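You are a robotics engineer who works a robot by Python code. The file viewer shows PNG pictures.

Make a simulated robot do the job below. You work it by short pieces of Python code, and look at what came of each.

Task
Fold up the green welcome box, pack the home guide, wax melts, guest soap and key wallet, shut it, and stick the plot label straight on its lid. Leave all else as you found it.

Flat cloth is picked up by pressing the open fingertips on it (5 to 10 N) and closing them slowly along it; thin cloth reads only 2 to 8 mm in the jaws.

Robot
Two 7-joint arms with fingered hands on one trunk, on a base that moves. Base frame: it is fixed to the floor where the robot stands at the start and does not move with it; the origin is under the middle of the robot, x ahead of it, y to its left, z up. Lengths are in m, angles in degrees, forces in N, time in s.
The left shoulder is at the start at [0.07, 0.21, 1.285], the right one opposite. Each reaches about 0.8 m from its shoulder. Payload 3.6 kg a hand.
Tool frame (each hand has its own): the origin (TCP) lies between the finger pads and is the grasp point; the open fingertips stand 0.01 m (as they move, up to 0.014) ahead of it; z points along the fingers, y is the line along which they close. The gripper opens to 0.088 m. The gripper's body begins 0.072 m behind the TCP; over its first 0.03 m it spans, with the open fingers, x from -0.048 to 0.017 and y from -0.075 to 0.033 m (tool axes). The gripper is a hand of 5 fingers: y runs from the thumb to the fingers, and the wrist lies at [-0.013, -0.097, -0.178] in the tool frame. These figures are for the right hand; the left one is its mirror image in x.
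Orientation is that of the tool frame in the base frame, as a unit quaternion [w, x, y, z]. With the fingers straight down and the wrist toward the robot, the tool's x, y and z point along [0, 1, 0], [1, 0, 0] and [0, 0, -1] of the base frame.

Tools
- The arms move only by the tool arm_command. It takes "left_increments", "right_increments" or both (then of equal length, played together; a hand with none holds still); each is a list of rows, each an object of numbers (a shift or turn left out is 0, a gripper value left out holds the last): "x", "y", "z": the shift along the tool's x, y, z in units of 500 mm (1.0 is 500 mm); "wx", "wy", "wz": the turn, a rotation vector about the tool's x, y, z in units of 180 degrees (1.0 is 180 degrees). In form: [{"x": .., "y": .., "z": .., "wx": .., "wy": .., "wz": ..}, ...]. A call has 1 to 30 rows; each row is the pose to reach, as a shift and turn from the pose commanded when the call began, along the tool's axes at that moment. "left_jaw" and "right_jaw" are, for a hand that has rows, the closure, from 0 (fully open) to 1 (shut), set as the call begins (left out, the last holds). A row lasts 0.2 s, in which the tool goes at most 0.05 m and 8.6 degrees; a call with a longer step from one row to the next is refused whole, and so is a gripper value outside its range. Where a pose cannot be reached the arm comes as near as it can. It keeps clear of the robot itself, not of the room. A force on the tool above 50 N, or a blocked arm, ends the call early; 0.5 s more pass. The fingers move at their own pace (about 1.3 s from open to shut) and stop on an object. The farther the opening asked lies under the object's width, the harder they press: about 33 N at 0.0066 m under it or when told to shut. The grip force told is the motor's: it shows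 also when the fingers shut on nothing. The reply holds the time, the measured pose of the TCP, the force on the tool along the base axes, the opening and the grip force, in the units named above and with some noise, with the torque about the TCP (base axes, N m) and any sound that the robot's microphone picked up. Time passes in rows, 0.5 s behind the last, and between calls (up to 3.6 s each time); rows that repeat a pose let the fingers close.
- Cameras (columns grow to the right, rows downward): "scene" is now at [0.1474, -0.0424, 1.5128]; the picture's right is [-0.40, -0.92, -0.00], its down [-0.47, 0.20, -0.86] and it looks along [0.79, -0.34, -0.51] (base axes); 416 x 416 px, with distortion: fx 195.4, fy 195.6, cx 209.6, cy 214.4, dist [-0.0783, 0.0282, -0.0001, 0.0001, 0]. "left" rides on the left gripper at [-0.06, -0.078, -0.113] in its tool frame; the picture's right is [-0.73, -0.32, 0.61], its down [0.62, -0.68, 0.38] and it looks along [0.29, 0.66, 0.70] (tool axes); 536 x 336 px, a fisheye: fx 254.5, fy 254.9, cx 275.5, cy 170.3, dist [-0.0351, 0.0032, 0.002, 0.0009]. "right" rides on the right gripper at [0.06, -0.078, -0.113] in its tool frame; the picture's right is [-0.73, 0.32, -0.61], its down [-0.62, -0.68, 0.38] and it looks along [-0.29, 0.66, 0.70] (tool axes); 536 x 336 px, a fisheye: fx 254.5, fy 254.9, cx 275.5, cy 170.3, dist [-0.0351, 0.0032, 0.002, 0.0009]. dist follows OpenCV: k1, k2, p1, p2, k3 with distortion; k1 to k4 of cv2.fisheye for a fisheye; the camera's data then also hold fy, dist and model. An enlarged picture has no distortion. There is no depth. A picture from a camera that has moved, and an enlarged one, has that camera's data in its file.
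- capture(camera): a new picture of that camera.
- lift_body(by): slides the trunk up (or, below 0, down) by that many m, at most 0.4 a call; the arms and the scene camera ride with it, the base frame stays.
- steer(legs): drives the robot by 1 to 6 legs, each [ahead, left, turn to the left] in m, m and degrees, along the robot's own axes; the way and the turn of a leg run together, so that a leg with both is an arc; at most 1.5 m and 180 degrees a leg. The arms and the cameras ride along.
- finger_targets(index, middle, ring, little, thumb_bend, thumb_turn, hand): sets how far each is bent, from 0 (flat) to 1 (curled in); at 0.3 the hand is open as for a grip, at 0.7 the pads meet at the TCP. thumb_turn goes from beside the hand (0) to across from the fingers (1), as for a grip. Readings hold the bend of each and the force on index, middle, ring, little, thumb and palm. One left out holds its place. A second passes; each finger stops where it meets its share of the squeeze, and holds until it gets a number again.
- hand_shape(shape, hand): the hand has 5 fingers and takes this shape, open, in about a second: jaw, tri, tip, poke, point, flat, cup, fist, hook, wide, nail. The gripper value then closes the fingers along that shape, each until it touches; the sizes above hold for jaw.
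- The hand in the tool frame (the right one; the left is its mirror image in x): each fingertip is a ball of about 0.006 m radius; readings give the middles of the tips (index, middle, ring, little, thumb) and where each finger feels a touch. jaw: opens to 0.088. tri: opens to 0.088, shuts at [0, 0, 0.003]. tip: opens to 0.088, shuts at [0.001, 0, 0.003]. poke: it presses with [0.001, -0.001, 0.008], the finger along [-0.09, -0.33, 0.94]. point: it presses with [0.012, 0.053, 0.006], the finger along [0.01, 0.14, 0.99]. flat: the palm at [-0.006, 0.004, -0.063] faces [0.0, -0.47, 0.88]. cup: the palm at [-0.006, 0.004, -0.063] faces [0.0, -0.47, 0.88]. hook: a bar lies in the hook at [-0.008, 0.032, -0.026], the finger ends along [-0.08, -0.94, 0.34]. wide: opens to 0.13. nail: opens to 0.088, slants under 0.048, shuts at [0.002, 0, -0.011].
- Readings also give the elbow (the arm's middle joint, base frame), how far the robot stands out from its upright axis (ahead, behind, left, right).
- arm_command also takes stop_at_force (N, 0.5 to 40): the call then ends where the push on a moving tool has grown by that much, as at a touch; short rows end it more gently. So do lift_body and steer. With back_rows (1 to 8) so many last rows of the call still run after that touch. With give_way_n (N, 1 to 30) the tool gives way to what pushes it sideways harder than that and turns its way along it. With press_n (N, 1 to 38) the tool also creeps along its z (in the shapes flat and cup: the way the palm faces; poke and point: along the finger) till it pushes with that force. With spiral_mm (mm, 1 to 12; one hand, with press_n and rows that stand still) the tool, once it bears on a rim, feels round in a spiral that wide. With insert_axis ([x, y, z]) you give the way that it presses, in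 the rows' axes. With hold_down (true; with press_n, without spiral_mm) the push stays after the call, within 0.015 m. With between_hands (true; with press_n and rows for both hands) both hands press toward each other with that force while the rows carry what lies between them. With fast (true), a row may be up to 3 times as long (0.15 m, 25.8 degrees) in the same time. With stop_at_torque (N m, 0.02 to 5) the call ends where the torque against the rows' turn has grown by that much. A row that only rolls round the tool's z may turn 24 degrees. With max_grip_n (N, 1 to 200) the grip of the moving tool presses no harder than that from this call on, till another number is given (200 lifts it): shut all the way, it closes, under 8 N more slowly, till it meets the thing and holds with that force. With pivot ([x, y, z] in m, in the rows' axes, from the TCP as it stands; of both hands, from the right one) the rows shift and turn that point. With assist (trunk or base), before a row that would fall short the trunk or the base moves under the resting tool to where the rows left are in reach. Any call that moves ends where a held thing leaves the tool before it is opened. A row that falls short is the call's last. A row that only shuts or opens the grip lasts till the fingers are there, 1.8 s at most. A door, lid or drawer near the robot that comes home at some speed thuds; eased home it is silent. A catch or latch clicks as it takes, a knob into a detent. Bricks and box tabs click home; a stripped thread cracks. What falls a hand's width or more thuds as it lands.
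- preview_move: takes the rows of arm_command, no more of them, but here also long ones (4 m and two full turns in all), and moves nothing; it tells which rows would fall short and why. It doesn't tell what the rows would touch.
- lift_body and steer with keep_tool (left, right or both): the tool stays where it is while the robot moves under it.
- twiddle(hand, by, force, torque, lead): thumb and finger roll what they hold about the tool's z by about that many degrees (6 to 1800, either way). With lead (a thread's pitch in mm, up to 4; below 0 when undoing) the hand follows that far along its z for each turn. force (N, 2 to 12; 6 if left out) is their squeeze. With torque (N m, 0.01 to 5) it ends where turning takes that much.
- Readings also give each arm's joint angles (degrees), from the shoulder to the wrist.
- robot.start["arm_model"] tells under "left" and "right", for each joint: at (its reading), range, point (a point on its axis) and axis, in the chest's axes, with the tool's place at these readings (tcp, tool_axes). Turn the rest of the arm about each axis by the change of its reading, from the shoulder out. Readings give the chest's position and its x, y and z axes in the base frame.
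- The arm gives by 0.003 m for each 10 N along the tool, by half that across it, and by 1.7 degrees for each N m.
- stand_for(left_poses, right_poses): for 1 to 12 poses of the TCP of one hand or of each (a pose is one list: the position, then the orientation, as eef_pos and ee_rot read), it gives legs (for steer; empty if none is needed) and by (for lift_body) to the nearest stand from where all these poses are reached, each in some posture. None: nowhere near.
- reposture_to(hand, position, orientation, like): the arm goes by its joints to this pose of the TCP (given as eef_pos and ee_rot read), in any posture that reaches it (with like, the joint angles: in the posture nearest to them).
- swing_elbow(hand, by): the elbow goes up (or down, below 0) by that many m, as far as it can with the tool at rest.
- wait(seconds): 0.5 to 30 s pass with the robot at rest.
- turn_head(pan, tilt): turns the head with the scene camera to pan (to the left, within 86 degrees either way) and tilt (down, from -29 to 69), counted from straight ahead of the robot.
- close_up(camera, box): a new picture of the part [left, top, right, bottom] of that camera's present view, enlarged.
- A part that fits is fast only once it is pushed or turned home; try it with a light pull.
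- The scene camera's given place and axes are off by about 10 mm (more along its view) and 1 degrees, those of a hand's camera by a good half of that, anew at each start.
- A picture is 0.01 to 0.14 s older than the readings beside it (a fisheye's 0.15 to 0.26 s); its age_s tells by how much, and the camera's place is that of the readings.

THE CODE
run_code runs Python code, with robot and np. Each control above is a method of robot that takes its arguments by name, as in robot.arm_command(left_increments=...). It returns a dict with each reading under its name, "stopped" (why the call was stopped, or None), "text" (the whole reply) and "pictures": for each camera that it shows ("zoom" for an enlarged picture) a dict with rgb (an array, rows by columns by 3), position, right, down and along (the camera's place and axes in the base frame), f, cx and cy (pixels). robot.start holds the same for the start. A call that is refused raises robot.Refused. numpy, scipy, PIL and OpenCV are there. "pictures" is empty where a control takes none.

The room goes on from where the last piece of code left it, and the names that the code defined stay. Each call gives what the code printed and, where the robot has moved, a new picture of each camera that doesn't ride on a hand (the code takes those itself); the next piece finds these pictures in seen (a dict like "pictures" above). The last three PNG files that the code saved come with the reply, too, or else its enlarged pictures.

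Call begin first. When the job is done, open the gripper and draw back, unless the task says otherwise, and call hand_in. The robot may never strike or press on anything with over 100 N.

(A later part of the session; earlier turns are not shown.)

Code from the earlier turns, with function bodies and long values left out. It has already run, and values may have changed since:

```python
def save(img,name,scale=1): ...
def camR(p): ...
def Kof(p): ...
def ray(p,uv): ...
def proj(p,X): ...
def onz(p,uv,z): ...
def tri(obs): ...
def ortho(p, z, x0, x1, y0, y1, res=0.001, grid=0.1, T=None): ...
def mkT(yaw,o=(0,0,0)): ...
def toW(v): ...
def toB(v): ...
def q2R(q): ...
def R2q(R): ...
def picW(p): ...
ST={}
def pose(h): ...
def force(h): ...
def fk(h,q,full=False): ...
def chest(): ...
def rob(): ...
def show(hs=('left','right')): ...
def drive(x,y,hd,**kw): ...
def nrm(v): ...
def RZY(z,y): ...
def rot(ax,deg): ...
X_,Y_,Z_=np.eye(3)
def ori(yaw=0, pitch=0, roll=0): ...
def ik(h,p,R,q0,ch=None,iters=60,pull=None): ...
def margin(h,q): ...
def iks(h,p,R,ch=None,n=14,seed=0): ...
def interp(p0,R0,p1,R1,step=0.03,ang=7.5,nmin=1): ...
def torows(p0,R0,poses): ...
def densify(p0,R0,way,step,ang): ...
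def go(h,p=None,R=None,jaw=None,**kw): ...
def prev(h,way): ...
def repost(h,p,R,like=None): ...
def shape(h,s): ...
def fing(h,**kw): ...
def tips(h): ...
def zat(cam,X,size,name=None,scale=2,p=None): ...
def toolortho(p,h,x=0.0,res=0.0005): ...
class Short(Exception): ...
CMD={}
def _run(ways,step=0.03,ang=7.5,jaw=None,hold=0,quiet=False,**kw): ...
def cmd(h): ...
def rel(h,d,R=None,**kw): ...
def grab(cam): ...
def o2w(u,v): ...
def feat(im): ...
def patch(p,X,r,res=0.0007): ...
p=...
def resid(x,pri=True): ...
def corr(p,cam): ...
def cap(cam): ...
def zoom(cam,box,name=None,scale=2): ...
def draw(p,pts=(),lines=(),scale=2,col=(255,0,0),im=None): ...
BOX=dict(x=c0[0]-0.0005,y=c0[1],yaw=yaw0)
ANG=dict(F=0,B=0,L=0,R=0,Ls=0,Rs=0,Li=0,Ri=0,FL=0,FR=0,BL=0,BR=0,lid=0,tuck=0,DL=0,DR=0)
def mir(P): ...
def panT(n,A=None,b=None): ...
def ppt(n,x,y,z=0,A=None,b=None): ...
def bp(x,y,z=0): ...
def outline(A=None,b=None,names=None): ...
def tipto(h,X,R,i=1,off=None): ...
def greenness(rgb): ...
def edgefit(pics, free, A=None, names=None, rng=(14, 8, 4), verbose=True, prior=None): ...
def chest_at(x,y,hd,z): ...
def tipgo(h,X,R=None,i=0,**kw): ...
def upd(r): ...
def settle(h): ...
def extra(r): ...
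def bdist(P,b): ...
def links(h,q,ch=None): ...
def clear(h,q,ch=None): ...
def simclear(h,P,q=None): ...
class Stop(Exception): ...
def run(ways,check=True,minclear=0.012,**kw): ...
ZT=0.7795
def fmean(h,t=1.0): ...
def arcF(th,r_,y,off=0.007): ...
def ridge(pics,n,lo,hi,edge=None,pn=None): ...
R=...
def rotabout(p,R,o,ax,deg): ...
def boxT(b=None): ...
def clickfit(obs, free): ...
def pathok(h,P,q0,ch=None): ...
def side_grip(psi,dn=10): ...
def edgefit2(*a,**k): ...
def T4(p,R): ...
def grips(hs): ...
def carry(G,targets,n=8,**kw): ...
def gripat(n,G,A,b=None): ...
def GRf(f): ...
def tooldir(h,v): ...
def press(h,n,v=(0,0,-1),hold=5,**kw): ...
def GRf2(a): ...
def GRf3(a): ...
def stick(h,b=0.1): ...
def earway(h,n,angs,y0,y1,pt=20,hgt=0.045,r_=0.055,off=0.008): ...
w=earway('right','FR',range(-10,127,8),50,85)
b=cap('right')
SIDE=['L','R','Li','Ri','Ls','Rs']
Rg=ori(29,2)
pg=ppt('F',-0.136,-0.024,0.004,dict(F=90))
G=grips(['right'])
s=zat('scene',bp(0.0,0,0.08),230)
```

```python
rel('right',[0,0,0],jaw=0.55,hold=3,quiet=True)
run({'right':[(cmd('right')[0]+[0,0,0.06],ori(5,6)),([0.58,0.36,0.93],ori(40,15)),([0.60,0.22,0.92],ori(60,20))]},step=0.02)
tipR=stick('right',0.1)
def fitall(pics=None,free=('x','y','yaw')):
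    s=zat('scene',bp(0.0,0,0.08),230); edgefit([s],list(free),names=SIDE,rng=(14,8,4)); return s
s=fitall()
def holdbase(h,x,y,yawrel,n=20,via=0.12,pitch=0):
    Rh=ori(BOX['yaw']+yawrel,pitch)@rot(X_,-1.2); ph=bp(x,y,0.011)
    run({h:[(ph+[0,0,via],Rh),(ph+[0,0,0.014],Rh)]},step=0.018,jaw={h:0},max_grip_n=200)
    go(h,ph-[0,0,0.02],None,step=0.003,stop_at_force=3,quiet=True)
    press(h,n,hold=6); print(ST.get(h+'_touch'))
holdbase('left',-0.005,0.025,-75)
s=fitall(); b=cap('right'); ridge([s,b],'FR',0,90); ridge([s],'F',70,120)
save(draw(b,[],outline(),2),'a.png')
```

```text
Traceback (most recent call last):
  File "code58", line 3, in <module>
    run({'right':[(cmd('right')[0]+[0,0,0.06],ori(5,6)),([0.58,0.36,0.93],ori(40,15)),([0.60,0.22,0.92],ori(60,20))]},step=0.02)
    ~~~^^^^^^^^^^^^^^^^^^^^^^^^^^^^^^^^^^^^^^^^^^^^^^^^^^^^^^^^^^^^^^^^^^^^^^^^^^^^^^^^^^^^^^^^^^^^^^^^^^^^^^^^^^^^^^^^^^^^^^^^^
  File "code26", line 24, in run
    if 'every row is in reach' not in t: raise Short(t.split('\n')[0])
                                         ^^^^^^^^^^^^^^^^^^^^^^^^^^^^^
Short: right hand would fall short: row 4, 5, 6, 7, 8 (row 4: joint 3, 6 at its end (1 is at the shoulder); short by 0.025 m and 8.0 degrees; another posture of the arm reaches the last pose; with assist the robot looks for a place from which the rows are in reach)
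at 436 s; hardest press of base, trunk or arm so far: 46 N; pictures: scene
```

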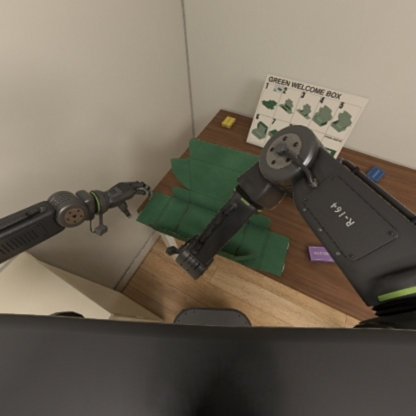

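```python
run({'right':[(cmd('right')[0]+[0.005,0.005,0.055],ori(10,6))]},step=0.015)
run({'right':[([0.595,0.48,0.91],ori(35,10)),([0.62,0.42,0.94],ori(55,15))]},step=0.02)
run({'right':[([0.62,0.24,0.93],ori(62,20))]},step=0.02)
tipR=stick('right',0.1)
def fitall(pics=None,free=('x','y','yaw')):
    s=zat('scene',bp(0.0,0,0.08),230); edgefit([s],list(free),names=SIDE,rng=(14,8,4)); return s
s=fitall()
def holdbase(h,x,y,yawrel,n=20,via=0.12,pitch=0):
    Rh=ori(BOX['yaw']+yawrel,pitch)@rot(X_,-1.2); ph=bp(x,y,0.011)
    run({h:[(ph+[0,0,via],Rh),(ph+[0,0,0.014],Rh)]},step=0.018,jaw={h:0},max_grip_n=200)
    go(h,ph-[0,0,0.02],None,step=0.003,stop_at_force=3,quiet=True)
    press(h,n,hold=6); print(ST.get(h+'_touch'))
holdbase('left',-0.005,0.025,-75)
s=fitall(); b=cap('right'); ridge([s,b],'FR',0,90); ridge([s],'F',70,120)
save(draw(b,[],outline(),2),'a.png')
```

```text
right at [0.5729 0.4682 0.888 ] err [-1.4 -1.1 -1.8] ang 0.1 F [-0.8 -0.   0.4] gap 0.04 q [97, -15, -138, 114, 51, -81, 159] ff [0.0, 0.0, 0.1, 0.1, 0.0, 0.1] 
right at [0.6198 0.4207 0.9408] err [-0.2  0.7  0.8] ang 0.3 F [-0.4 -0.   0.6] gap 0.04 q [100, 24, -143, 135, -2, -67, 123] ff [0.0, 0.0, 0.0, 0.0, 0.0, 0.0] 
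right at [0.6211 0.2403 0.9288] err [ 1.1  0.3 -1.2] ang 0.3 F [ 0.8 -0.2  0. ] gap 0.04 q [83, 88, -140, 142, -38, -27, 95] ff [0.0, 0.1, 0.1, 0.0, 0.1, 0.0] 
[0.1, 0.93, 0.95, 0.96, 1.0, 0.93] [[0.0085, 0.0714, -0.0103], [-0.0082, -0.0106, -0.0379], [-0.0209, -0.0119, -0.0461], [-0.0296, -0.0107, -0.0514], [0.009, 0.0301, -0.028]]
fit {'x': 649.3, 'y': 497.2, 'yaw': 4.7} n 56 med 0.12
left at [0.6411 0.5199 0.7996] err [-1.1 -1.9 -6.9] ang 0.4 F [-0.9 -0.  -0.6] gap 0.0818 q [39, 27, -64, 79, 81, -59, -63] ff [0.1, 0.0, 0.0, 0.0, 0.0, 0.0] 
  > ["stopped in row 6 (left hand): the force on the tool changed by as much as was asked; the commanded pose now lies on the row's line, as far along as the tool got"]
left at [0.6426 0.5221 0.7903] err [ 2.8  0.9 -0.9] ang 1.1 F [-2.3  2.9 19.8] gap 0.0868 q [38, 26, -63, 76, 82, -58, -66] ff [0.0, 15.1, 0.0, 0.0, 5.2, 0.0] 
[None, [0.0073, 0.0524, 0.0092], None, None, [-0.0003, -0.0505, 0.0064]]
fit {'x': 649.3, 'y': 496.8, 'yaw': 4.7} n 35 med 0.3
FR 22.5 score 0.035
F 81.0 score 0.090
at 467 s; hardest press of base, trunk or arm so far: 46 N; pictures: scene, a.png
```

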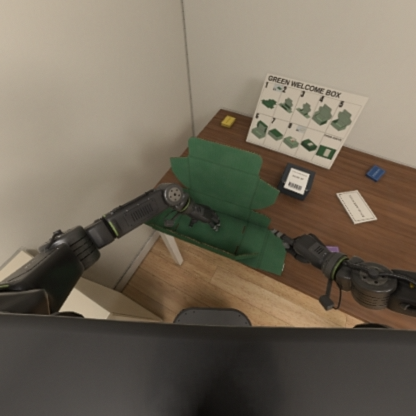

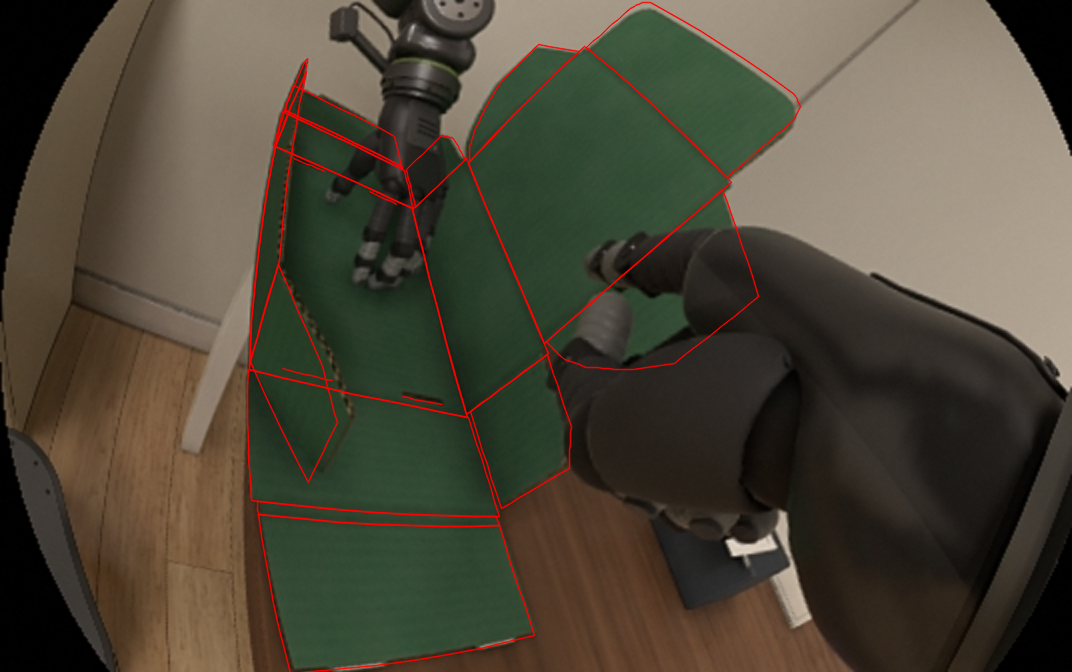

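```python
ANG['FR']=31
def pushF(h,th,y,yawrel,r_=0.062,pt=15,start=True):
    R=ori(BOX['yaw']+yawrel,pt); W=lambda a:(tipto(h,arcF(a,r_,y),R,0),R)
    if start: run({h:[(W(65)[0]+[-0.01,0,0.05],R),W(65)]},step=0.02,quiet=True)
    run({h:[W(a) for a in list(range(75,th,8))+[th]]},step=0.006); print(fmean(h))
    b=cap(h)
    run({h:[W(a) for a in (90,68)]},step=0.008,quiet=True)
    s=zat('scene',bp(-0.03,0,0.04),130); ridge([s],'F',70,120); return b,s
run({'right':[([0.56,0.26,0.92],ori(55,18))]},step=0.02,quiet=True)
b,s=pushF('right',103,-0.06,40)
save(draw(s,[],outline(),2),'a.png')
```

```text
Traceback (most recent call last):
  File "code60", line 10, in <module>
    run({'right':[([0.56,0.26,0.92],ori(55,18))]},step=0.02,quiet=True)
    ~~~^^^^^^^^^^^^^^^^^^^^^^^^^^^^^^^^^^^^^^^^^^^^^^^^^^^^^^^^^^^^^^^^
  File "code26", line 24, in run
    if 'every row is in reach' not in t: raise Short(t.split('\n')[0])
                                         ^^^^^^^^^^^^^^^^^^^^^^^^^^^^^
Short: right hand would fall short: row 1, 2 (row 1: joint 4 at its end (1 is at the shoulder); short by 0.014 m and 2.0 degrees; the last pose is in reach with the trunk moved by 0.05 m; with assist the robot looks for a place from which the rows are in reach)
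at 467 s; hardest press of base, trunk or arm so far: 46 N; pictures: scene
```

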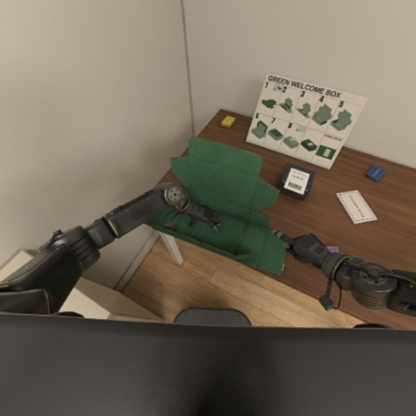

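```python
rel('left',[0,0,0.12],step=0.015,quiet=True)
run({'left':[([0.56,0.62,0.98],ori(-20,20))],'right':[([0.70,0.22,0.98],ori(55,20))]},step=0.02)
shape('right','jaw')
drive(0.20,0.24,25); drive(0.20,0.24,3); CMD.clear(); show()
upd(robot.turn_head(pan=-5,tilt=50))
try: go('right',[0.62,-0.08,0.93],ori(20,5))
except Short as e: print(e)
upd(robot.wait(seconds=0.5))
sw=zat('scene',[0.75,0.09,0.79],70); bw=zat('right',[0.75,0.09,0.79],170)
save(np.hstack([ortho(sw,0.795,0.66,0.86,0.0,0.2,0.0004,0.02),ortho(bw,0.795,0.66,0.86,0.0,0.2,0.0004,0.02)]),'a.png'); save(bw['rgb'],'b.png',1.5)
```

```text
left at [0.5638 0.6177 0.9756] err [ 3.8 -2.3 -4.4] ang 0.8 F [ 0.9  0.1 -0.3] gap 0.0847 q [13, 68, -37, 130, 50, -31, 10] ff [0.0, 0.0, 0.1, 0.1, 0.1, 0.0] 
right at [0.7011 0.2169 0.9799] err [ 1.1 -3.1 -0.1] ang 0.5 F [ 0.1 -0.1  0.4] gap 0.0292 q [82, 96, -121, 137, -2, -18, 71] ff [0.0, 0.0, 0.1, 0.0, 0.1, 0.1] 
drive [ 0.2034  0.2423 25.2   ] None
drive [0.1982 0.2413 3.2   ] None
left p [0.6155 0.4256 0.975 ] z [ 0.25 -0.22 -0.94] y [ 0.69 -0.64  0.33] F [-0.4 -0.1  0. ] gap 0.0847 q [13.2, 67.9, -37.4, 129.9, 50.4, -31.5, 9.5] ff [0.0, 0.0, 0.0, 0.1, 0.0, 0.1]
right p [0.5915 0.0023 0.9786] z [ 0.29  0.18 -0.94] y [0.79 0.51 0.34] F [-0.6 -0.5  0.7] gap 0.0879 q [82.1, 95.9, -120.3, 137.6, -0.4, -18.1, 69.7] ff [0.0, 0.1, 0.1, 0.1, 0.1, 0.0]
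t 476.5 rob [0.1982 0.2413 3.2   ] chest z 1.265 stopped None
right at [ 0.6189 -0.0791  0.9312] err [-1.1  0.9  1.2] ang 0.3 F [-0.1  0.4 -0.3] gap 0.0879 q [75, 92, -110, 124, 35, -25, 47] ff [0.1, 0.1, 0.0, 0.1, 0.1, 0.0]
at 480 s; hardest press of base, trunk or arm so far: 46 N; pictures: scene, a.png, b.png
```

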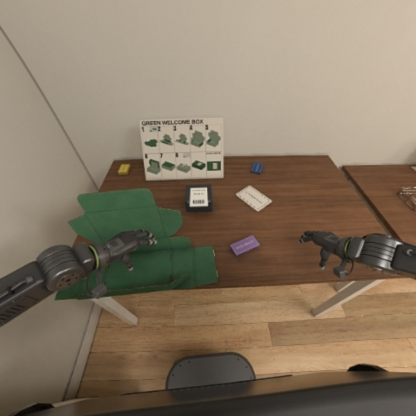

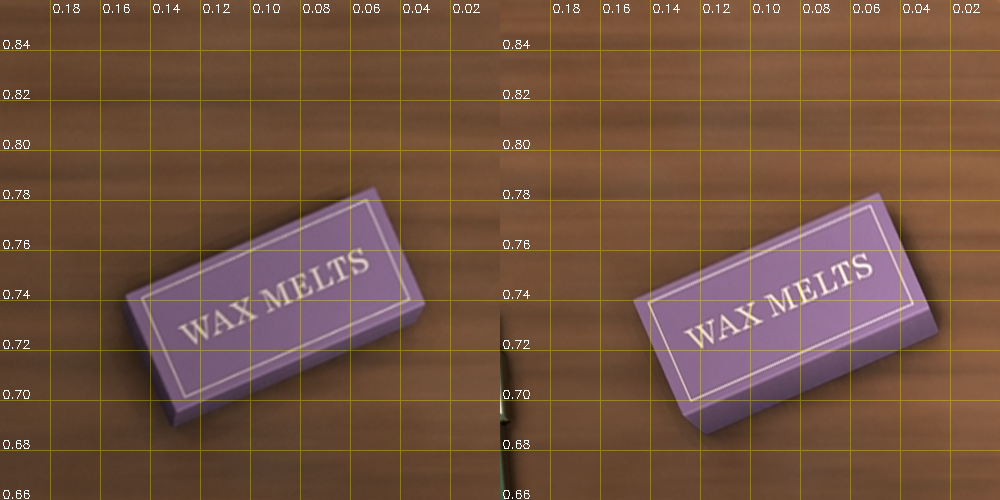

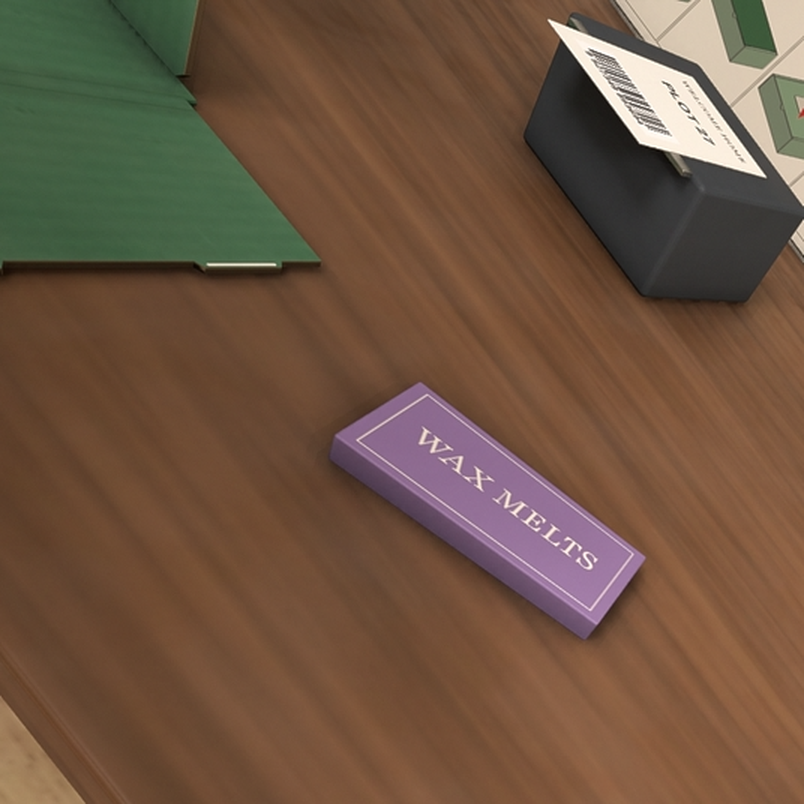

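```python
def pick(h,c,yaw,w,grip=12,pitch=0,zs=None,lift=0.08,up=0.0015,check=None):
    zs=ZT if zs is None else zs
    R=ori(yaw,pitch); sg=1 if h=='right' else -1; P=np.array([c[0],c[1],zs+0.012])+R[:,0]*0.005*sg
    run({h:[(P+[0,0,0.08],R),(P+[0,0,0.03],R)]},jaw={h:max(0,1-(w+0.022)/0.088)},step=0.02,quiet=True,max_grip_n=200)
    go(h,P+[0,0,0.012],R,step=0.006,hold=1)
    if check: return
    pick2(h,grip,lift,up)
def pick2(h,grip=12,lift=0.08,up=0.0015):
    rel(h,[0,0,-0.025],step=0.003,stop_at_force=2,minclear=0)
    rel(h,[0,0,up],step=0.003,quiet=True,minclear=0)
    rel(h,[0,0,0],jaw=1,max_grip_n=grip,hold=5,minclear=0); print(ST.get(h+'_touch'))
    rel(h,[0,0,0.02],step=0.007,quiet=True,minclear=0); rel(h,[0,0,lift-0.02],step=0.015)
pick('right',[0.740,0.0895],23,0.05)
b=cap('right'); save(b['rgb'],'a.png',1.5)
```

```text
right at [0.7365 0.0934 0.8036] err [-1.5 -0.7  0.1] ang 0.2 F [0.  1.2 0. ] gap 0.0724 q [64, 43, -107, 90, 26, -32, 67] ff [0.1, 0.0, 0.1, 0.1, 0.0, 0.0] 
  > ["stopped in row 7 (right hand): the force on the tool changed by as much as was asked; the commanded pose now lies on the row's line, as far along as the tool got"]
right at [0.7381 0.0943 0.7901] err [ 1.6  0.9 11.5] ang 0.0 F [-0.6 -0.2  0.3] gap 0.0723 q [62, 42, -106, 87, 25, -31, 67] ff [0.0, 0.0, 0.0, 0.1, 0.0, 0.1] STOP
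right at [0.7395 0.094  0.7917] err [0.9 0.3 0.7] ang 0.1 F [ 0.1 -0.  -0.2] gap 0.0455 q [62, 42, -106, 87, 25, -31, 67] ff [6.9, 3.8, 1.4, 0.0, 11.8, 0.0] 
[[0.0048, 0.0236, 0.0041], [-0.009, 0.0231, 0.0034], [-0.0229, 0.0219, -0.0004], None, [0.0005, -0.0288, 0.003]]
right at [0.7378 0.0951 0.8724] err [-1.   2.1  0.3] ang 0.0 F [-1.5  0.3 -0.3] gap 0.0453 q [73, 48, -107, 100, 34, -39, 63] ff [6.9, 3.7, 1.6, 0.1, 12.2, 0.0]
at 491 s; hardest press of base, trunk or arm so far: 46 N; pictures: scene, a.png
```

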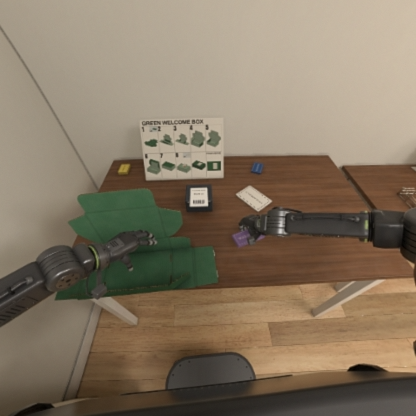

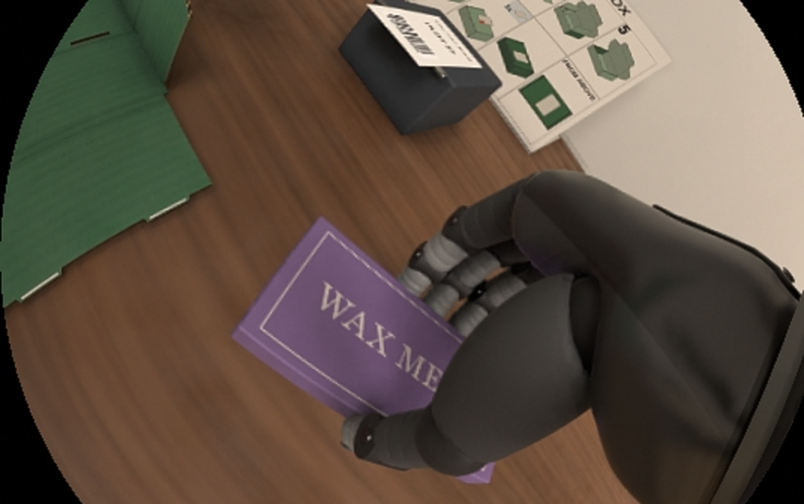

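```python
def place(h,P,R,open_to,lift=0.08,f=2):
    run({h:[(np.array(P)+[0,0,0.07],R),(np.array(P)+[0,0,0.012],R)]},step=0.02,quiet=True)
    rel(h,[0,0,-0.03],step=0.003,stop_at_force=f,minclear=0)
    rel(h,[0,0,0],jaw=open_to,hold=4,quiet=True,minclear=0)
    rel(h,[0,0,0.02],step=0.008,quiet=True,minclear=0); rel(h,[0,0,lift-0.02],step=0.02,quiet=True)
rel('right',[0,0,0.04],step=0.02,quiet=True)
drive(0.27,0.02,0); CMD.clear()
place('right',[0.87,-0.31,0.792],ori(0,0),0.15,lift=0.12)
show()
```

```text
drive [ 0.2738  0.0056 -0.4   ] None
  > ["stopped in row 7 (right hand): the force on the tool changed by as much as was asked; the commanded pose now lies on the row's line, as far along as the tool got"]
right at [ 0.8713 -0.3082  0.7926] err [ 1.3  1.8 18.6] ang 0.3 F [-0.7  0.   0.7] gap 0.0453 q [64, 43, -106, 65, 44, -23, 59] ff [6.9, 3.7, 1.8, 0.0, 12.5, 0.0] STOP
left p [0.6971 0.1708 0.9747] z [ 0.23 -0.23 -0.95] y [ 0.66 -0.68  0.33] F [0.1 1.1 0. ] gap 0.0847 q [12.9, 68.0, -37.3, 130.1, 50.2, -31.4, 9.7] ff [0.1, 0.1, 0.0, 0.0, 0.0, 0.1]
right p [ 0.8699 -0.3097  0.9126] z [ 0. -0. -1.] y [ 1. -0.  0.] F [ 0.2 -0.2  0.8] gap 0.0768 q [78.2, 54.7, -104.9, 85.4, 52.0, -37.2, 53.9] ff [0.0, 0.1, 0.0, 0.0, 0.1, 0.0]
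t 504.8 rob [ 0.2737  0.0056 -0.4   ] chest z 1.2635 stopped None
at 505 s; hardest press of base, trunk or arm so far: 46 N; pictures: scene
```

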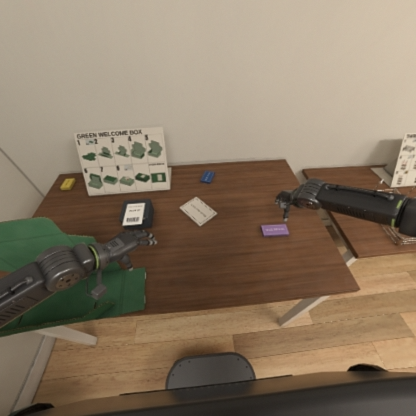

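```python
run({'right':[([0.72,-0.10,0.97],ori(15,12))]},step=0.03,quiet=True)
drive(0.17,0.28,0); CMD.clear()
upd(robot.turn_head(pan=15,tilt=52))
shape('left','tip'); shape('right','tip'); settle('right')
s=fitall(); ridge([s],'F',70,120)
for h,y,yw in (('left',0.095,-8),('right',-0.095,12)):
    for dy in (0,-0.2):
        print(h,iks(h,ppt('F',-0.138,y)+[0,dy,0],ori(BOX['yaw']+yw,5),n=6)[:2])
show()
```

```text
drive [ 0.1638  0.2804 -0.5   ] None
fit {'x': 649.6, 'y': 497.4, 'yaw': 4.9} n 50 med 0.14
F 80.5 score 0.078
left [(23.592858463346516, array([ 26.,  77., -77., 120.,  -5., -41.,  88.]), array([0.29, 0.78, 1.18])), (23.58902284522516, array([-19.,  62., -20., 120.,   9., -42.,  55.]), array([0.21, 0.76, 1.11]))]
left [(11.178672048377251, array([ -6.,  26., -39., 122., -13., -70.,  46.]), array([0.23, 0.61, 0.98])), (4.45326252700265, array([  67.,   38., -123.,  122.,    2.,  -77.,  113.]), array([0.47, 0.66, 1.15]))]
right [(5.391079866892724, array([  55.,    5., -105.,   95.,   10.,  -76.,   92.]), array([0.48, 0.07, 1.08])), (2.027860876599238, array([ -9., -21., -35.,  95., -33., -59.,  15.]), array([0.22, 0.2 , 0.99]))]
right [(17.910602812365134, array([  56.,   42., -107.,  118.,    1.,  -63.,   90.]), array([ 0.43, -0.12,  1.12])), (3.752157888105071, array([-18., -19.,  -4., 118.,  -2., -62., -26.]), array([0.17, 0.17, 0.98]))]
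left p [0.5912 0.4417 0.9744] z [ 0.23 -0.23 -0.94] y [ 0.66 -0.68  0.33] F [ 0.1 -0.2 -1.2] gap 0.082 q [12.9, 67.9, -37.4, 129.9, 50.1, -31.3, 9.6] ff [0.0, 0.1, 0.0, 0.0, 0.0, 0.0]
right p [0.6137 0.1701 0.9672] z [ 0.2   0.06 -0.98] y [0.94 0.25 0.21] F [-0.  -0.6  0.3] gap 0.081 q [69.9, 51.7, -100.4, 131.9, 12.9, -67.0, 83.8] ff [0.1, 0.0, 0.1, 0.0, 0.0, 0.0]
t 513.8 rob [ 0.1639  0.2805 -0.4   ] chest z 1.2663 stopped None
at 514 s; hardest press of base, trunk or arm so far: 46 N; pictures: scene, 619_zoom.png
```

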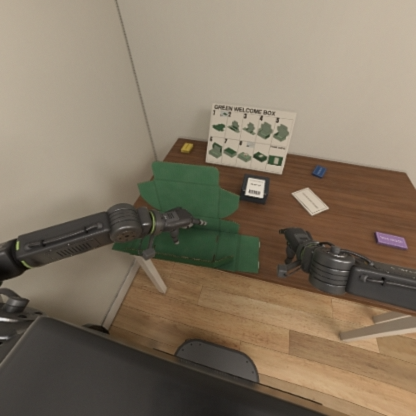

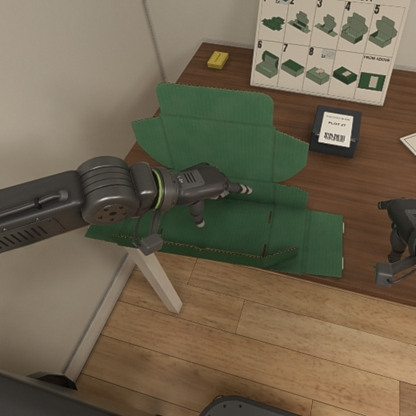

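```python
def wallgrip(y,yw,pt,r_=0.063): return ppt('F',-0.081-r_,y,0.003),ori(BOX['yaw']+yw,pt)
pl,Rl=wallgrip(0.098,-10,6); pr,Rr=wallgrip(-0.098,15,8)
run({'left':[(pl+[0,0,0.07],Rl)],'right':[(pr+[0,0,0.07],Rr)]},jaw={'left':0.55,'right':0.55},step=0.02)
run({'left':[(pl,Rl)],'right':[(pr,Rr)]},step=0.01)
run({'left':[(pl,Rl)],'right':[(pr,Rr)]},jaw={'left':1,'right':1},max_grip_n=12,hold=5)
G=grips(['left','right'])
carry(G,[dict(x=0.655,y=0.31,yaw=0)],n=22)
s=fitall(); save(draw(s,[],outline(),2),'a.png')
```

```text
left at [0.5541 0.5849 0.916 ] err [ 0.9 -2.6  1.9] ang 0.3 F [ 0.3 -0.2  0.3] gap 0.0383 q [-27, 74, -8, 132, 16, -46, 60] ff [0.0, 0.1, 0.1, 0.0, 0.0, 0.1] 
right at [0.5713 0.393  0.9118] err [ 1.4  0.7 -2.3] ang 0.4 F [ 0.1 -0.2 -0.6] gap 0.0385 q [67, 6, -106, 108, 16, -81, 94] ff [0.1, 0.0, 0.0, 0.1, 0.1, 0.1] 
left at [0.5543 0.5846 0.8425] err [ 1.  -2.9 -1.6] ang 0.2 F [-0.8  0.2 -0.4] gap 0.0383 q [-22, 62, -18, 121, 10, -40, 53] ff [0.1, 0.0, 0.0, 0.0, 0.0, 0.0] 
right at [0.5719 0.3924 0.8435] err [ 2.   0.2 -0.6] ang 0.4 F [ 0.5 -0.2 -0.2] gap 0.0385 q [61, 5, -111, 98, 9, -74, 97] ff [0.0, 0.0, 0.0, 0.0, 0.0, 0.0] 
left at [0.552  0.5874 0.8448] err [-1.3 -0.1  0.7] ang 0.2 F [-0.8  1.1 -0.1] gap 0.0 q [-22, 63, -17, 121, 10, -40, 53] ff [11.9, 0.0, 0.0, 0.0, 11.9, 0.0] 
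right at [0.5715 0.3915 0.8446] err [ 1.7 -0.8  0.5] ang 0.2 F [0.5 0.5 0.5] gap 0.0 q [60, 6, -111, 98, 9, -74, 97] ff [1.9, 0.1, 0.0, 0.0, 1.7, 0.1] 
Traceback (most recent call last):
  File "code65", line 8, in <module>
    carry(G,[dict(x=0.655,y=0.31,yaw=0)],n=22)
    ~~~~~^^^^^^^^^^^^^^^^^^^^^^^^^^^^^^^^^^^^^
  File "code45", line 15, in carry
    r=run(ways,step=0.04,**kw); BOX.update(b0); return r
  File "code26", line 24, in run
    if 'every row is in reach' not in t: raise Short(t.split('\n')[0])
                                         ^^^^^^^^^^^^^^^^^^^^^^^^^^^^^
Short: left hand would fall short: row 21, 22 (row 21: the arm would meet the other arm; short by 0.011 m and 0.0 degrees; the last pose is in reach with the trunk moved by -0.1 m; with assist the robot looks for a place from which the rows are in reach)
at 524 s; hardest press of base, trunk or arm so far: 46 N; pictures: scene
```

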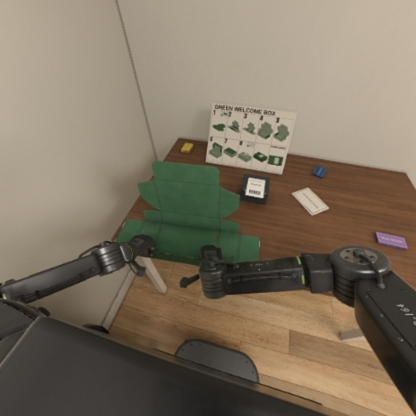

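```python
def run(ways,check=True,minclear=0.012,**kw):
    if check:
        PP={h:densify(*cmd(h),w,kw.get('step',0.03),kw.get('ang',7.5)) for h,w in ways.items()}
        n=max(len(v) for v in PP.values()); idx=np.unique(np.linspace(0,n-1,min(n,24)).round().astype(int))
        PP={h:[P[min(i,len(P)-1)] for i in idx] for h,P in PP.items()}
        t=robot.preview_move(**{h+'_increments':torows(*cmd(h),P) for h,P in PP.items()})['text']
        if 'every row is in reach' not in t: raise Short(t.split('\n')[0])
        for h,P in PP.items():
            b,q=simclear(h,P)
            if b[0]<minclear: raise Short('clearance %s %s'%(h,b))
    r=_run(ways,**kw)
    if 'leant' in r['text'] or (r['stopped'] and not ('stop_at_force' in kw and 'as much as was asked' in r['text'])): raise Stop(r['stopped'])
    return r
carry(G,[dict(x=0.655,y=0.31,yaw=0)],n=22)
s=fitall(); save(draw(s,[],outline(),2),'a.png')
```

```text
left at [0.5638 0.4085 0.8456] err [-1.5  0.5  0.8] ang 0.1 F [ 0.4 -1.7 -0.8] gap 0.0 q [-3, 35, -38, 124, -3, -64, 43] ff [12.1, 0.0, 0.0, 0.1, 11.9, 0.1] 
right at [0.5685 0.2106 0.8435] err [ 0.3 -0.4 -1.1] ang 0.5 F [-0.4  2.4  0.4] gap 0.0 q [64, 37, -117, 120, -1, -68, 101] ff [11.5, 0.0, 0.0, 0.1, 11.6, 0.0] 
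fit {'x': 653.4, 'y': 311.4, 'yaw': 1.6} n 38 med 0.17
at 530 s; hardest press of base, trunk or arm so far: 46 N; pictures: scene, a.png
```

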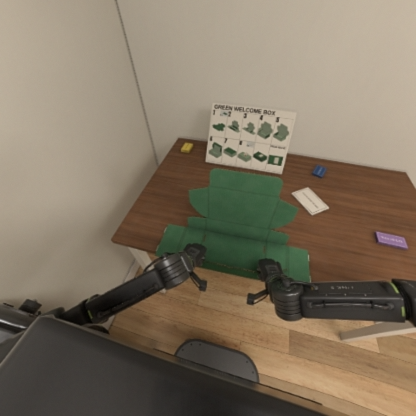

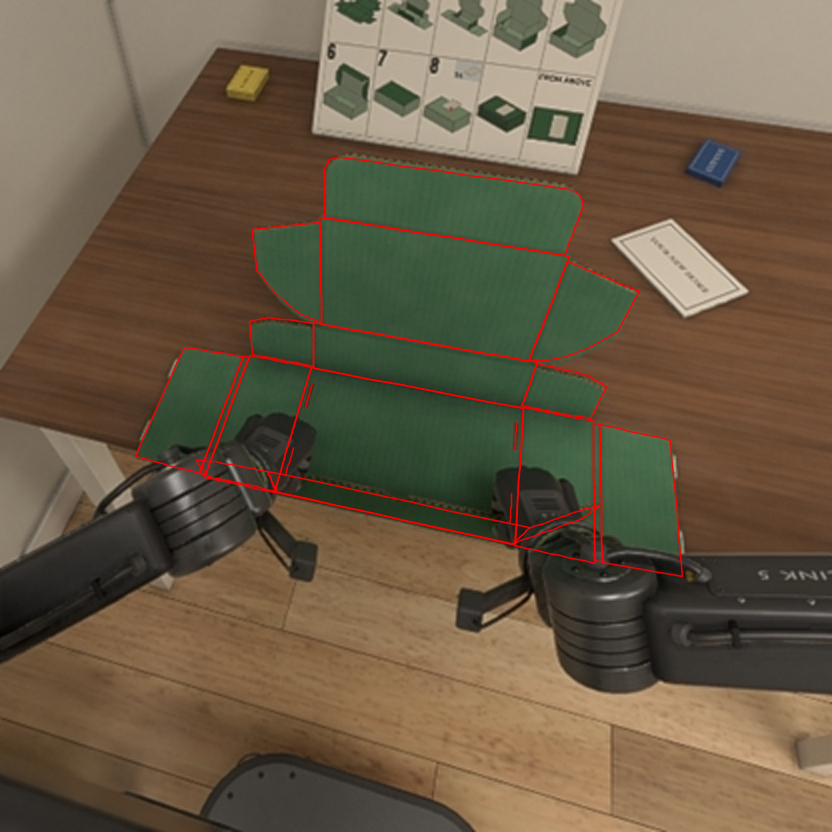

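```python
G=grips(['left','right'])
drive(rob()[0],0.135,rob()[2]); CMD.clear()
Tn=T4(*pose('left'))@np.linalg.inv(G['left']); BOX.update(x=Tn[0,3],y=Tn[1,3]); 
upd(robot.turn_head(pan=3,tilt=52)); s=fitall()
G=grips(['left','right'])
carry(G,[dict(x=0.648,y=0.16,yaw=-0.3)],n=5)
run({h:[(None,None)] for h in G},jaw={'left':0.55,'right':0.55},hold=4,quiet=True)
run({h:[(cmd(h)[0]+[0,0,0.07],None)] for h in G},step=0.015,quiet=True)
run({'left':[([0.58,0.36,0.95],ori(-35,12))],'right':[([0.56,-0.08,0.93],ori(35,15))]},step=0.02,quiet=True)
s=fitall(); ridge([s],'F',70,120); b=cap('right'); a=cap('left')
ridge([s,a,b],'B',70,110,edge=[(0.158,-0.126),(0.154,-0.177),(0.142,-0.2)],pn='BR'); edgefit([s,a,b],['lid'],names=['lid','tuck','DL','DR'],rng=(10,6,3))
save(np.vstack([draw(a,[],outline(),1.6),draw(b,[],outline(),1.6)]),'a.png')
```

```text
drive [ 0.1638  0.1367 -0.3   ] None
fit {'x': 653.0, 'y': 165.9, 'yaw': 1.6} n 37 med 0.04
left at [0.561  0.2585 0.845 ] err [-1.4 -0.7 -1.2] ang 0.2 F [-1.1  1.2  1.1] gap 0.0 q [-3, 35, -38, 124, -2, -63, 42] ff [12.4, 0.1, 0.0, 0.0, 12.6, 0.0] 
right at [0.56   0.0619 0.8438] err [ 0.   0.9 -0.6] ang 0.1 F [ 1.  -1.4 -0.6] gap 0.0 q [63, 37, -117, 121, -2, -71, 102] ff [12.7, 0.0, 0.1, 0.1, 12.7, 0.1] 
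fit {'x': 647.1, 'y': 159.9, 'yaw': -0.4} n 59 med 0.25
F 84.5 score 0.088
B 82.0 score 0.227
fit {'lid': 6.0} n 103 med 1.02
at 541 s; hardest press of base, trunk or arm so far: 46 N; pictures: scene, a.png
```

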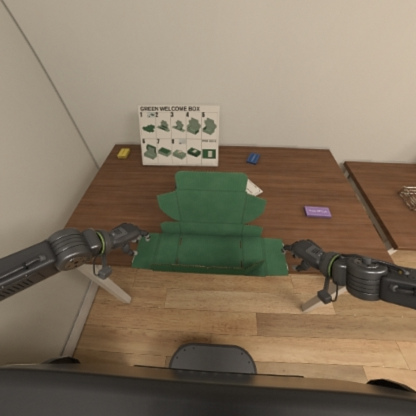

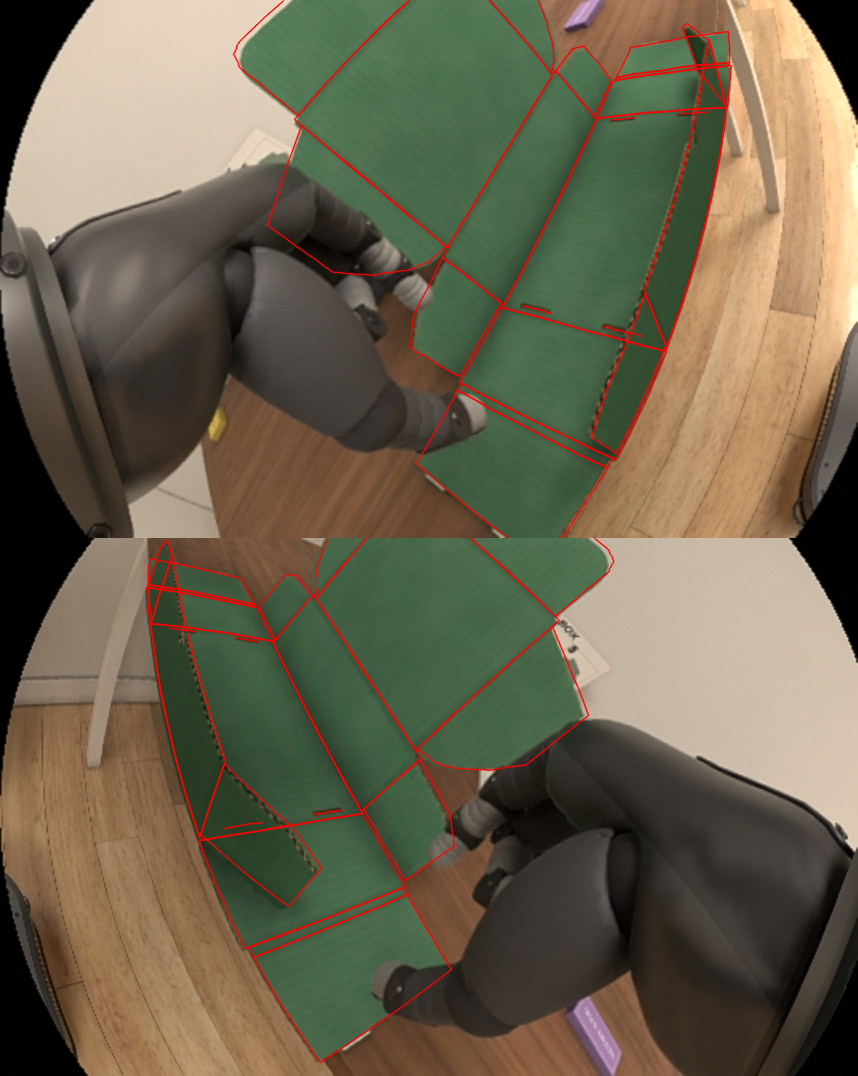

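```python
shape('left','jaw'); tipR=stick('right',0.1)
drive(0.19,0.14,0); CMD.clear()
holdbase('left',0.005,0.03,-75)
run({'right':[([0.50,-0.02,0.90],ori(40,15))]},step=0.02,quiet=True)
b,s=pushF('right',103,-0.06,35)
save(draw(s,[],outline(),2),'a.png')
```

```text
[0.1, 0.93, 0.95, 0.96, 1.0, 0.94] [[0.0087, 0.07, -0.0106], [-0.0073, -0.0104, -0.0379], [-0.0201, -0.0113, -0.0454], [-0.0287, -0.011, -0.0514], [0.0093, 0.0296, -0.0289]]
drive [ 0.1884  0.1353 -0.4   ] None
left at [0.6529 0.1918 0.8082] err [0.6 1.9 1.7] ang 0.4 F [0.2 0.1 0. ] gap 0.0821 q [31, 31, -56, 88, 65, -53, -39] ff [0.0, 0.1, 0.0, 0.0, 0.1, 0.0] 
  > ["stopped in row 8 (left hand): the force on the tool changed by as much as was asked; the commanded pose now lies on the row's line, as far along as the tool got"]
left at [0.6542 0.1896 0.7909] err [ 1.6  0.6 -0.7] ang 1.2 F [-1.1  3.7 19.8] gap 0.0826 q [30, 29, -56, 84, 67, -50, -43] ff [0.0, 14.8, 0.1, 0.0, 5.4, 0.0] 
[None, [0.007, 0.0522, 0.01], None, None, [-0.0006, -0.0518, 0.006]]
right at [0.5235 0.0571 0.8152] err [-0.8  0.5  0.1] ang 1.0 F [-7.6  0.4  4.2] gap 0.0312 q [52, 48, -119, 122, -30, -52, 96] ff [8.5, 0.0, 0.0, 0.0, 0.0, 0.1] 
[-7.999  -1.9353  0.5   ]
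F 92.5 score 0.062
at 572 s; hardest press of base, trunk or arm so far: 46 N; pictures: scene, a.png
```

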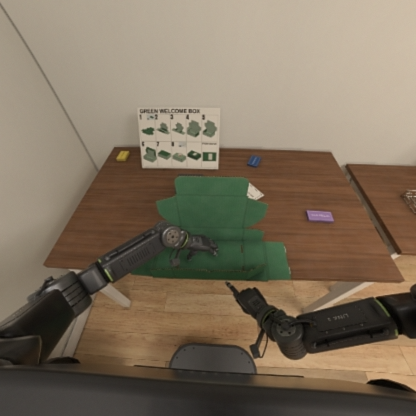

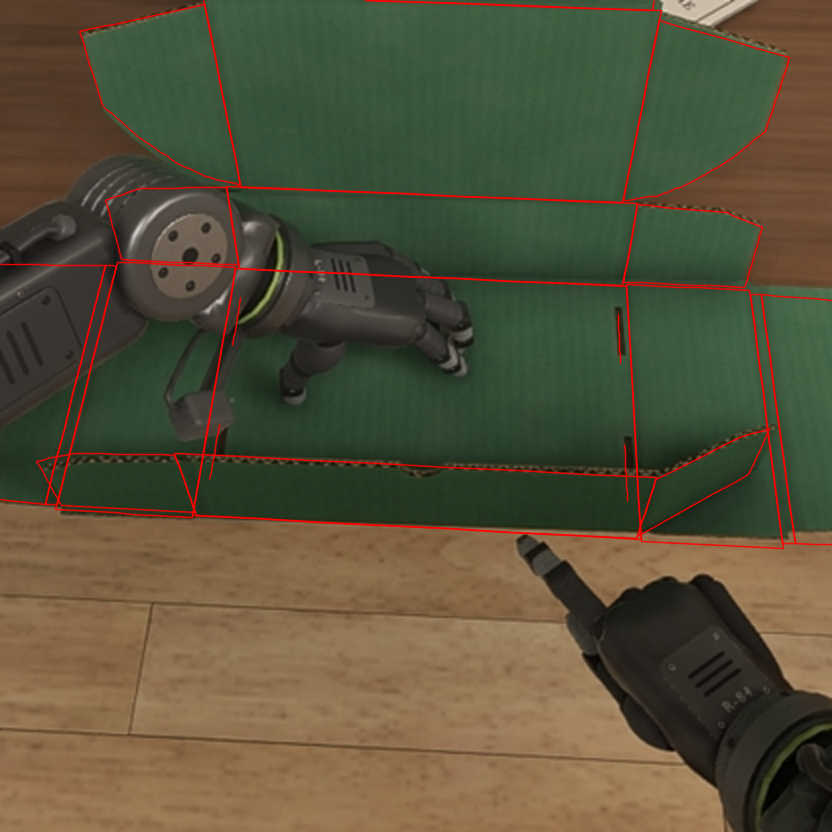

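```python
s=fitall(); ridge([s],'F',70,120); ridge([s],'FR',10,60)
fing('right',index=0.1); settle('right')
w=earway('right','FR',[5],50,85)
run({'right':[(cmd('right')[0]+[-0.01,-0.04,0],ori(45,20)),(w[0][0]+[-0.02,-0.01,0.0],w[0][1]),w[0]]},step=0.015)
for rg in (range(15,61,9),range(69,97,9),range(104,126,7)):
    r=run({'right':earway('right','FR',rg,50,85)},step=0.006,stop_at_force=5); print(ST.get('right_touch'))
    if r['stopped']: break
b=cap('right'); s=zat('scene',bp(0.0,-0.08,0.04),110)
save(draw(b,[],outline(dict(FR=122)),2),'a.png'); save(draw(s,[],outline(dict(FR=122)),2),'b.png')
```

```text
fit {'x': 651.0, 'y': 158.2, 'yaw': 0.6} n 49 med 0.27
F 90.5 score 0.083
FR 28.5 score 0.037
right at [ 0.5363 -0.0786  0.7923] err [-0.5 -1.8 -0.1] ang 0.1 F [-0.3  0.4  0. ] gap 0.0297 q [55, 67, -122, 105, -102, -21, 156] ff [0.0, 0.0, 0.1, 0.0, 0.0, 0.1] 
Traceback (most recent call last):
  File "code69", line 7, in <module>
    r=run({'right':earway('right','FR',rg,50,85)},step=0.006,stop_at_force=5); print(ST.get('right_touch'))
  File "code66", line 8, in run
    if 'every row is in reach' not in t: raise Short(t.split('\n')[0])
                                         ^^^^^^^^^^^^^^^^^^^^^^^^^^^^^
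Short: right hand would fall short: row 9, 10, 11, 12, 13 (row 9: joint 3, 7 at its end (1 is at the shoulder); short by 0.007 m and 2.0 degrees; another posture of the arm reaches the last pose; with assist the robot looks for a place from which the rows are in reach)
at 580 s; hardest press of base, trunk or arm so far: 46 N; pictures: scene, 690_zoom.png
```

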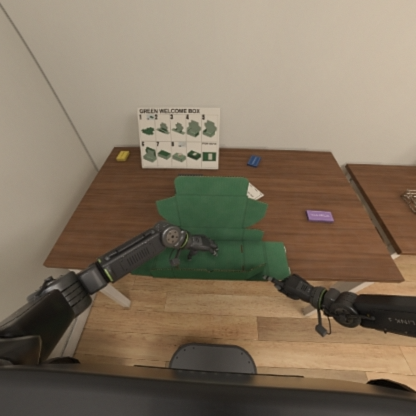

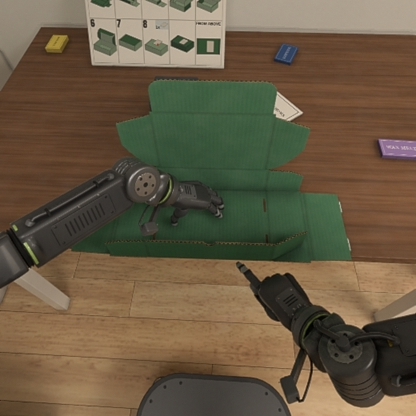

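```python
w=earway('right','FR',range(5,126,8),50,85)
for m,q,el in iks('right',*w[0],n=14): print(round(m),q,el,pathok('right',w,q))
print(toW(ST['right_elbow']))
```

```text
39 [ 11.  68. -66. 105.  11.   7.  31.] [ 0.29 -0.35  1.13] ('err 0.0004 marg 37 clr 0.050', array([  60.,   45., -110.,   77.,  -13.,   35.,   59.]))
39 [-19.  51. -22. 105. -81.  24. 107.] [ 0.22 -0.31  1.06] ('err 0.0004 marg 20 clr 0.050', array([ 18.,  35., -37.,  77., -80.,  61.,  91.]))
39 [-23.  41. -10. 105.  89. -35. -71.] [ 0.19 -0.27  1.03] ('err 0.0004 marg 14 clr 0.050', array([ 15.,  31., -29.,  77.,  93., -67., -89.]))
39 [-22.  45. -14. 105.  93. -31. -71.] [ 0.2  -0.29  1.05] ('err 0.0004 marg 16 clr 0.050', array([ 16.,  32., -32.,  77.,  96., -65., -89.]))
36 [-24.  31.  -1. 105. -97.  45. 108.] [ 0.17 -0.23  1.01] ('err 0.0004 marg 9 clr 0.050', array([ 13.,  26., -21.,  77., -93.,  72.,  91.]))
20 [ -23.   15.   11.  105. -107.   61.  104.] [ 0.17 -0.16  0.98] ('err 0.0004 marg 1 clr 0.050', array([  10.,   19.,  -10.,   77., -103.,   80.,   90.]))
16 [  56.   66. -121.  105. -102.  -21.  156.] [ 0.37 -0.35  1.17] ('err 0.0555 marg 1 clr 0.050', array([  79.,   37., -146.,   92., -114.,  -26.,  171.]))
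7 [  16.   68.  -72.  105. -152.   -8. -165.] [ 0.3  -0.35  1.13] ('err 0.0003 marg 1 clr 0.050', array([  72.,   39., -133.,   77., -163.,  -36., -141.]))
4 [  17.   68.  -74.  105. -149.   -8. -168.] [ 0.3  -0.35  1.13] ('err 0.0003 marg 1 clr 0.050', array([  72.,   39., -133.,   77., -163.,  -36., -141.]))
4 [ -18.    0.   24.  105. -116.   77.   97.] [ 0.19 -0.09  0.96] ('err 0.0001 marg 1 clr 0.050', array([  10.,   19.,  -10.,   77., -103.,   80.,   90.]))
3 [  18.   68.  -74.  105. -148.   -8. -169.] [ 0.3  -0.35  1.13] ('err 0.0003 marg 1 clr 0.050', array([  72.,   39., -133.,   77., -163.,  -36., -141.]))
2 [ -17.   -2.   26.  105. -118.   79.   96.] [ 0.19 -0.08  0.96] ('err 0.0001 marg 1 clr 0.050', array([  10.,   19.,  -10.,   77., -103.,   80.,   90.]))
1 [  13.   68.  -68.  105. -163.   -7. -155.] [ 0.3  -0.35  1.13] ('err 0.0003 marg 1 clr 0.050', array([  72.,   39., -133.,   77., -163.,  -36., -141.]))
[ 0.3646 -0.3478  1.1684]
at 580 s; hardest press of base, trunk or arm so far: 46 N; pictures: none, as the robot has not moved
```

```python
rel('right',[-0.03,-0.05,0.10],step=0.02,quiet=True)
p,R=pose('right'); repost('right',p+[0.03,-0.02,0.02],R,like=[20,70,-70,115,40,10,10]); CMD.clear()
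w=earway('right','FR',[5],50,85)
run({'right':[(w[0][0]+[-0.025,-0.02,0.04],w[0][1]),(w[0][0]+[-0.015,-0.01,0.0],w[0][1]),w[0]]},step=0.015)
for rg in (range(15,61,9),range(69,97,9),range(104,126,7)):
    r=run({'right':earway('right','FR',rg,50,85)},step=0.006,stop_at_force=5); print(ST.get('right_touch'))
    if r['stopped']: break
b=cap('right'); s=zat('scene',bp(0.0,-0.08,0.04),110)
save(draw(b,[],outline(dict(FR=122)),2),'a.png'); save(draw(s,[],outline(dict(FR=122)),2),'b.png')
```

```text
Traceback (most recent call last):
  File "code71", line 2, in <module>
    rel('right',[-0.03,-0.05,0.10],step=0.02,quiet=True)
    ~~~^^^^^^^^^^^^^^^^^^^^^^^^^^^^^^^^^^^^^^^^^^^^^^^^^
  File "code14", line 31, in rel
    def rel(h,d,R=None,**kw): return go(h,cmd(h)[0]+np.array(d,float),R,**kw)
                                     ~~^^^^^^^^^^^^^^^^^^^^^^^^^^^^^^^^^^^^^^
  File "code10", line 74, in go
    def go(h,p=None,R=None,jaw=None,**kw): return run({h:[(p,R)]},jaw=None if jaw is None else {h:jaw},**kw)
                                                  ~~~^^^^^^^^^^^^^^^^^^^^^^^^^^^^^^^^^^^^^^^^^^^^^^^^^^^^^^^
  File "code66", line 8, in run
    if 'every row is in reach' not in t: raise Short(t.split('\n')[0])
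                                         ^^^^^^^^^^^^^^^^^^^^^^^^^^^^^
Short: right hand would fall short: row 5, 6 (row 5: joint 3, 7 at its end (1 is at the shoulder); short by 0.006 m and 0.0 degrees; another posture of the arm reaches the last pose; with assist the robot looks for a place from which the rows are in reach)
at 582 s; hardest press of base, trunk or arm so far: 46 N; pictures: scene
```

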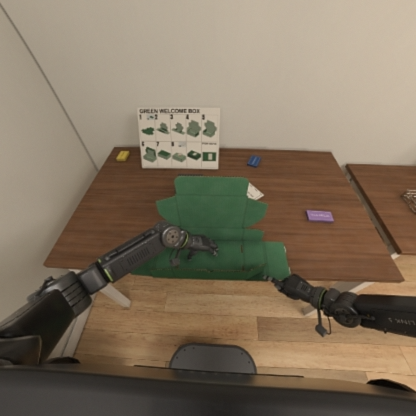

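```python
run({'right':[(cmd('right')[0]+[-0.02,-0.03,0.04],ori(40,5)),([0.56,-0.16,0.90],ori(30,0))]},step=0.02)
upd(robot.swing_elbow(hand='right',by=-0.12)); show(('right',)); print(toW(ST['right_elbow']))
```

```text
right at [ 0.5599 -0.1613  0.9   ] err [-0.1 -1.3  0. ] ang 0.1 F [0.3 0.3 0.8] gap 0.0297 q [102, 86, -142, 126, 37, -24, 38] ff [0.0, 0.0, 0.0, 0.0, 0.0, 0.1] 
right p [ 0.5598 -0.1613  0.9003] z [ 0. -0. -1.] y [0.87 0.5  0.  ] F [-0.2 -0.1  0.4] gap 0.0297 q [-14.1, 83.4, -21.8, 126.5, 46.5, -30.9, 23.0] ff [0.1, 0.0, 0.1, 0.0, 0.1, 0.0]
t 588.9 rob [ 0.1884  0.1353 -0.4   ] chest z 1.2597 stopped None
[ 0.2722 -0.3765  1.2105]
at 589 s; hardest press of base, trunk or arm so far: 46 N; pictures: scene
```

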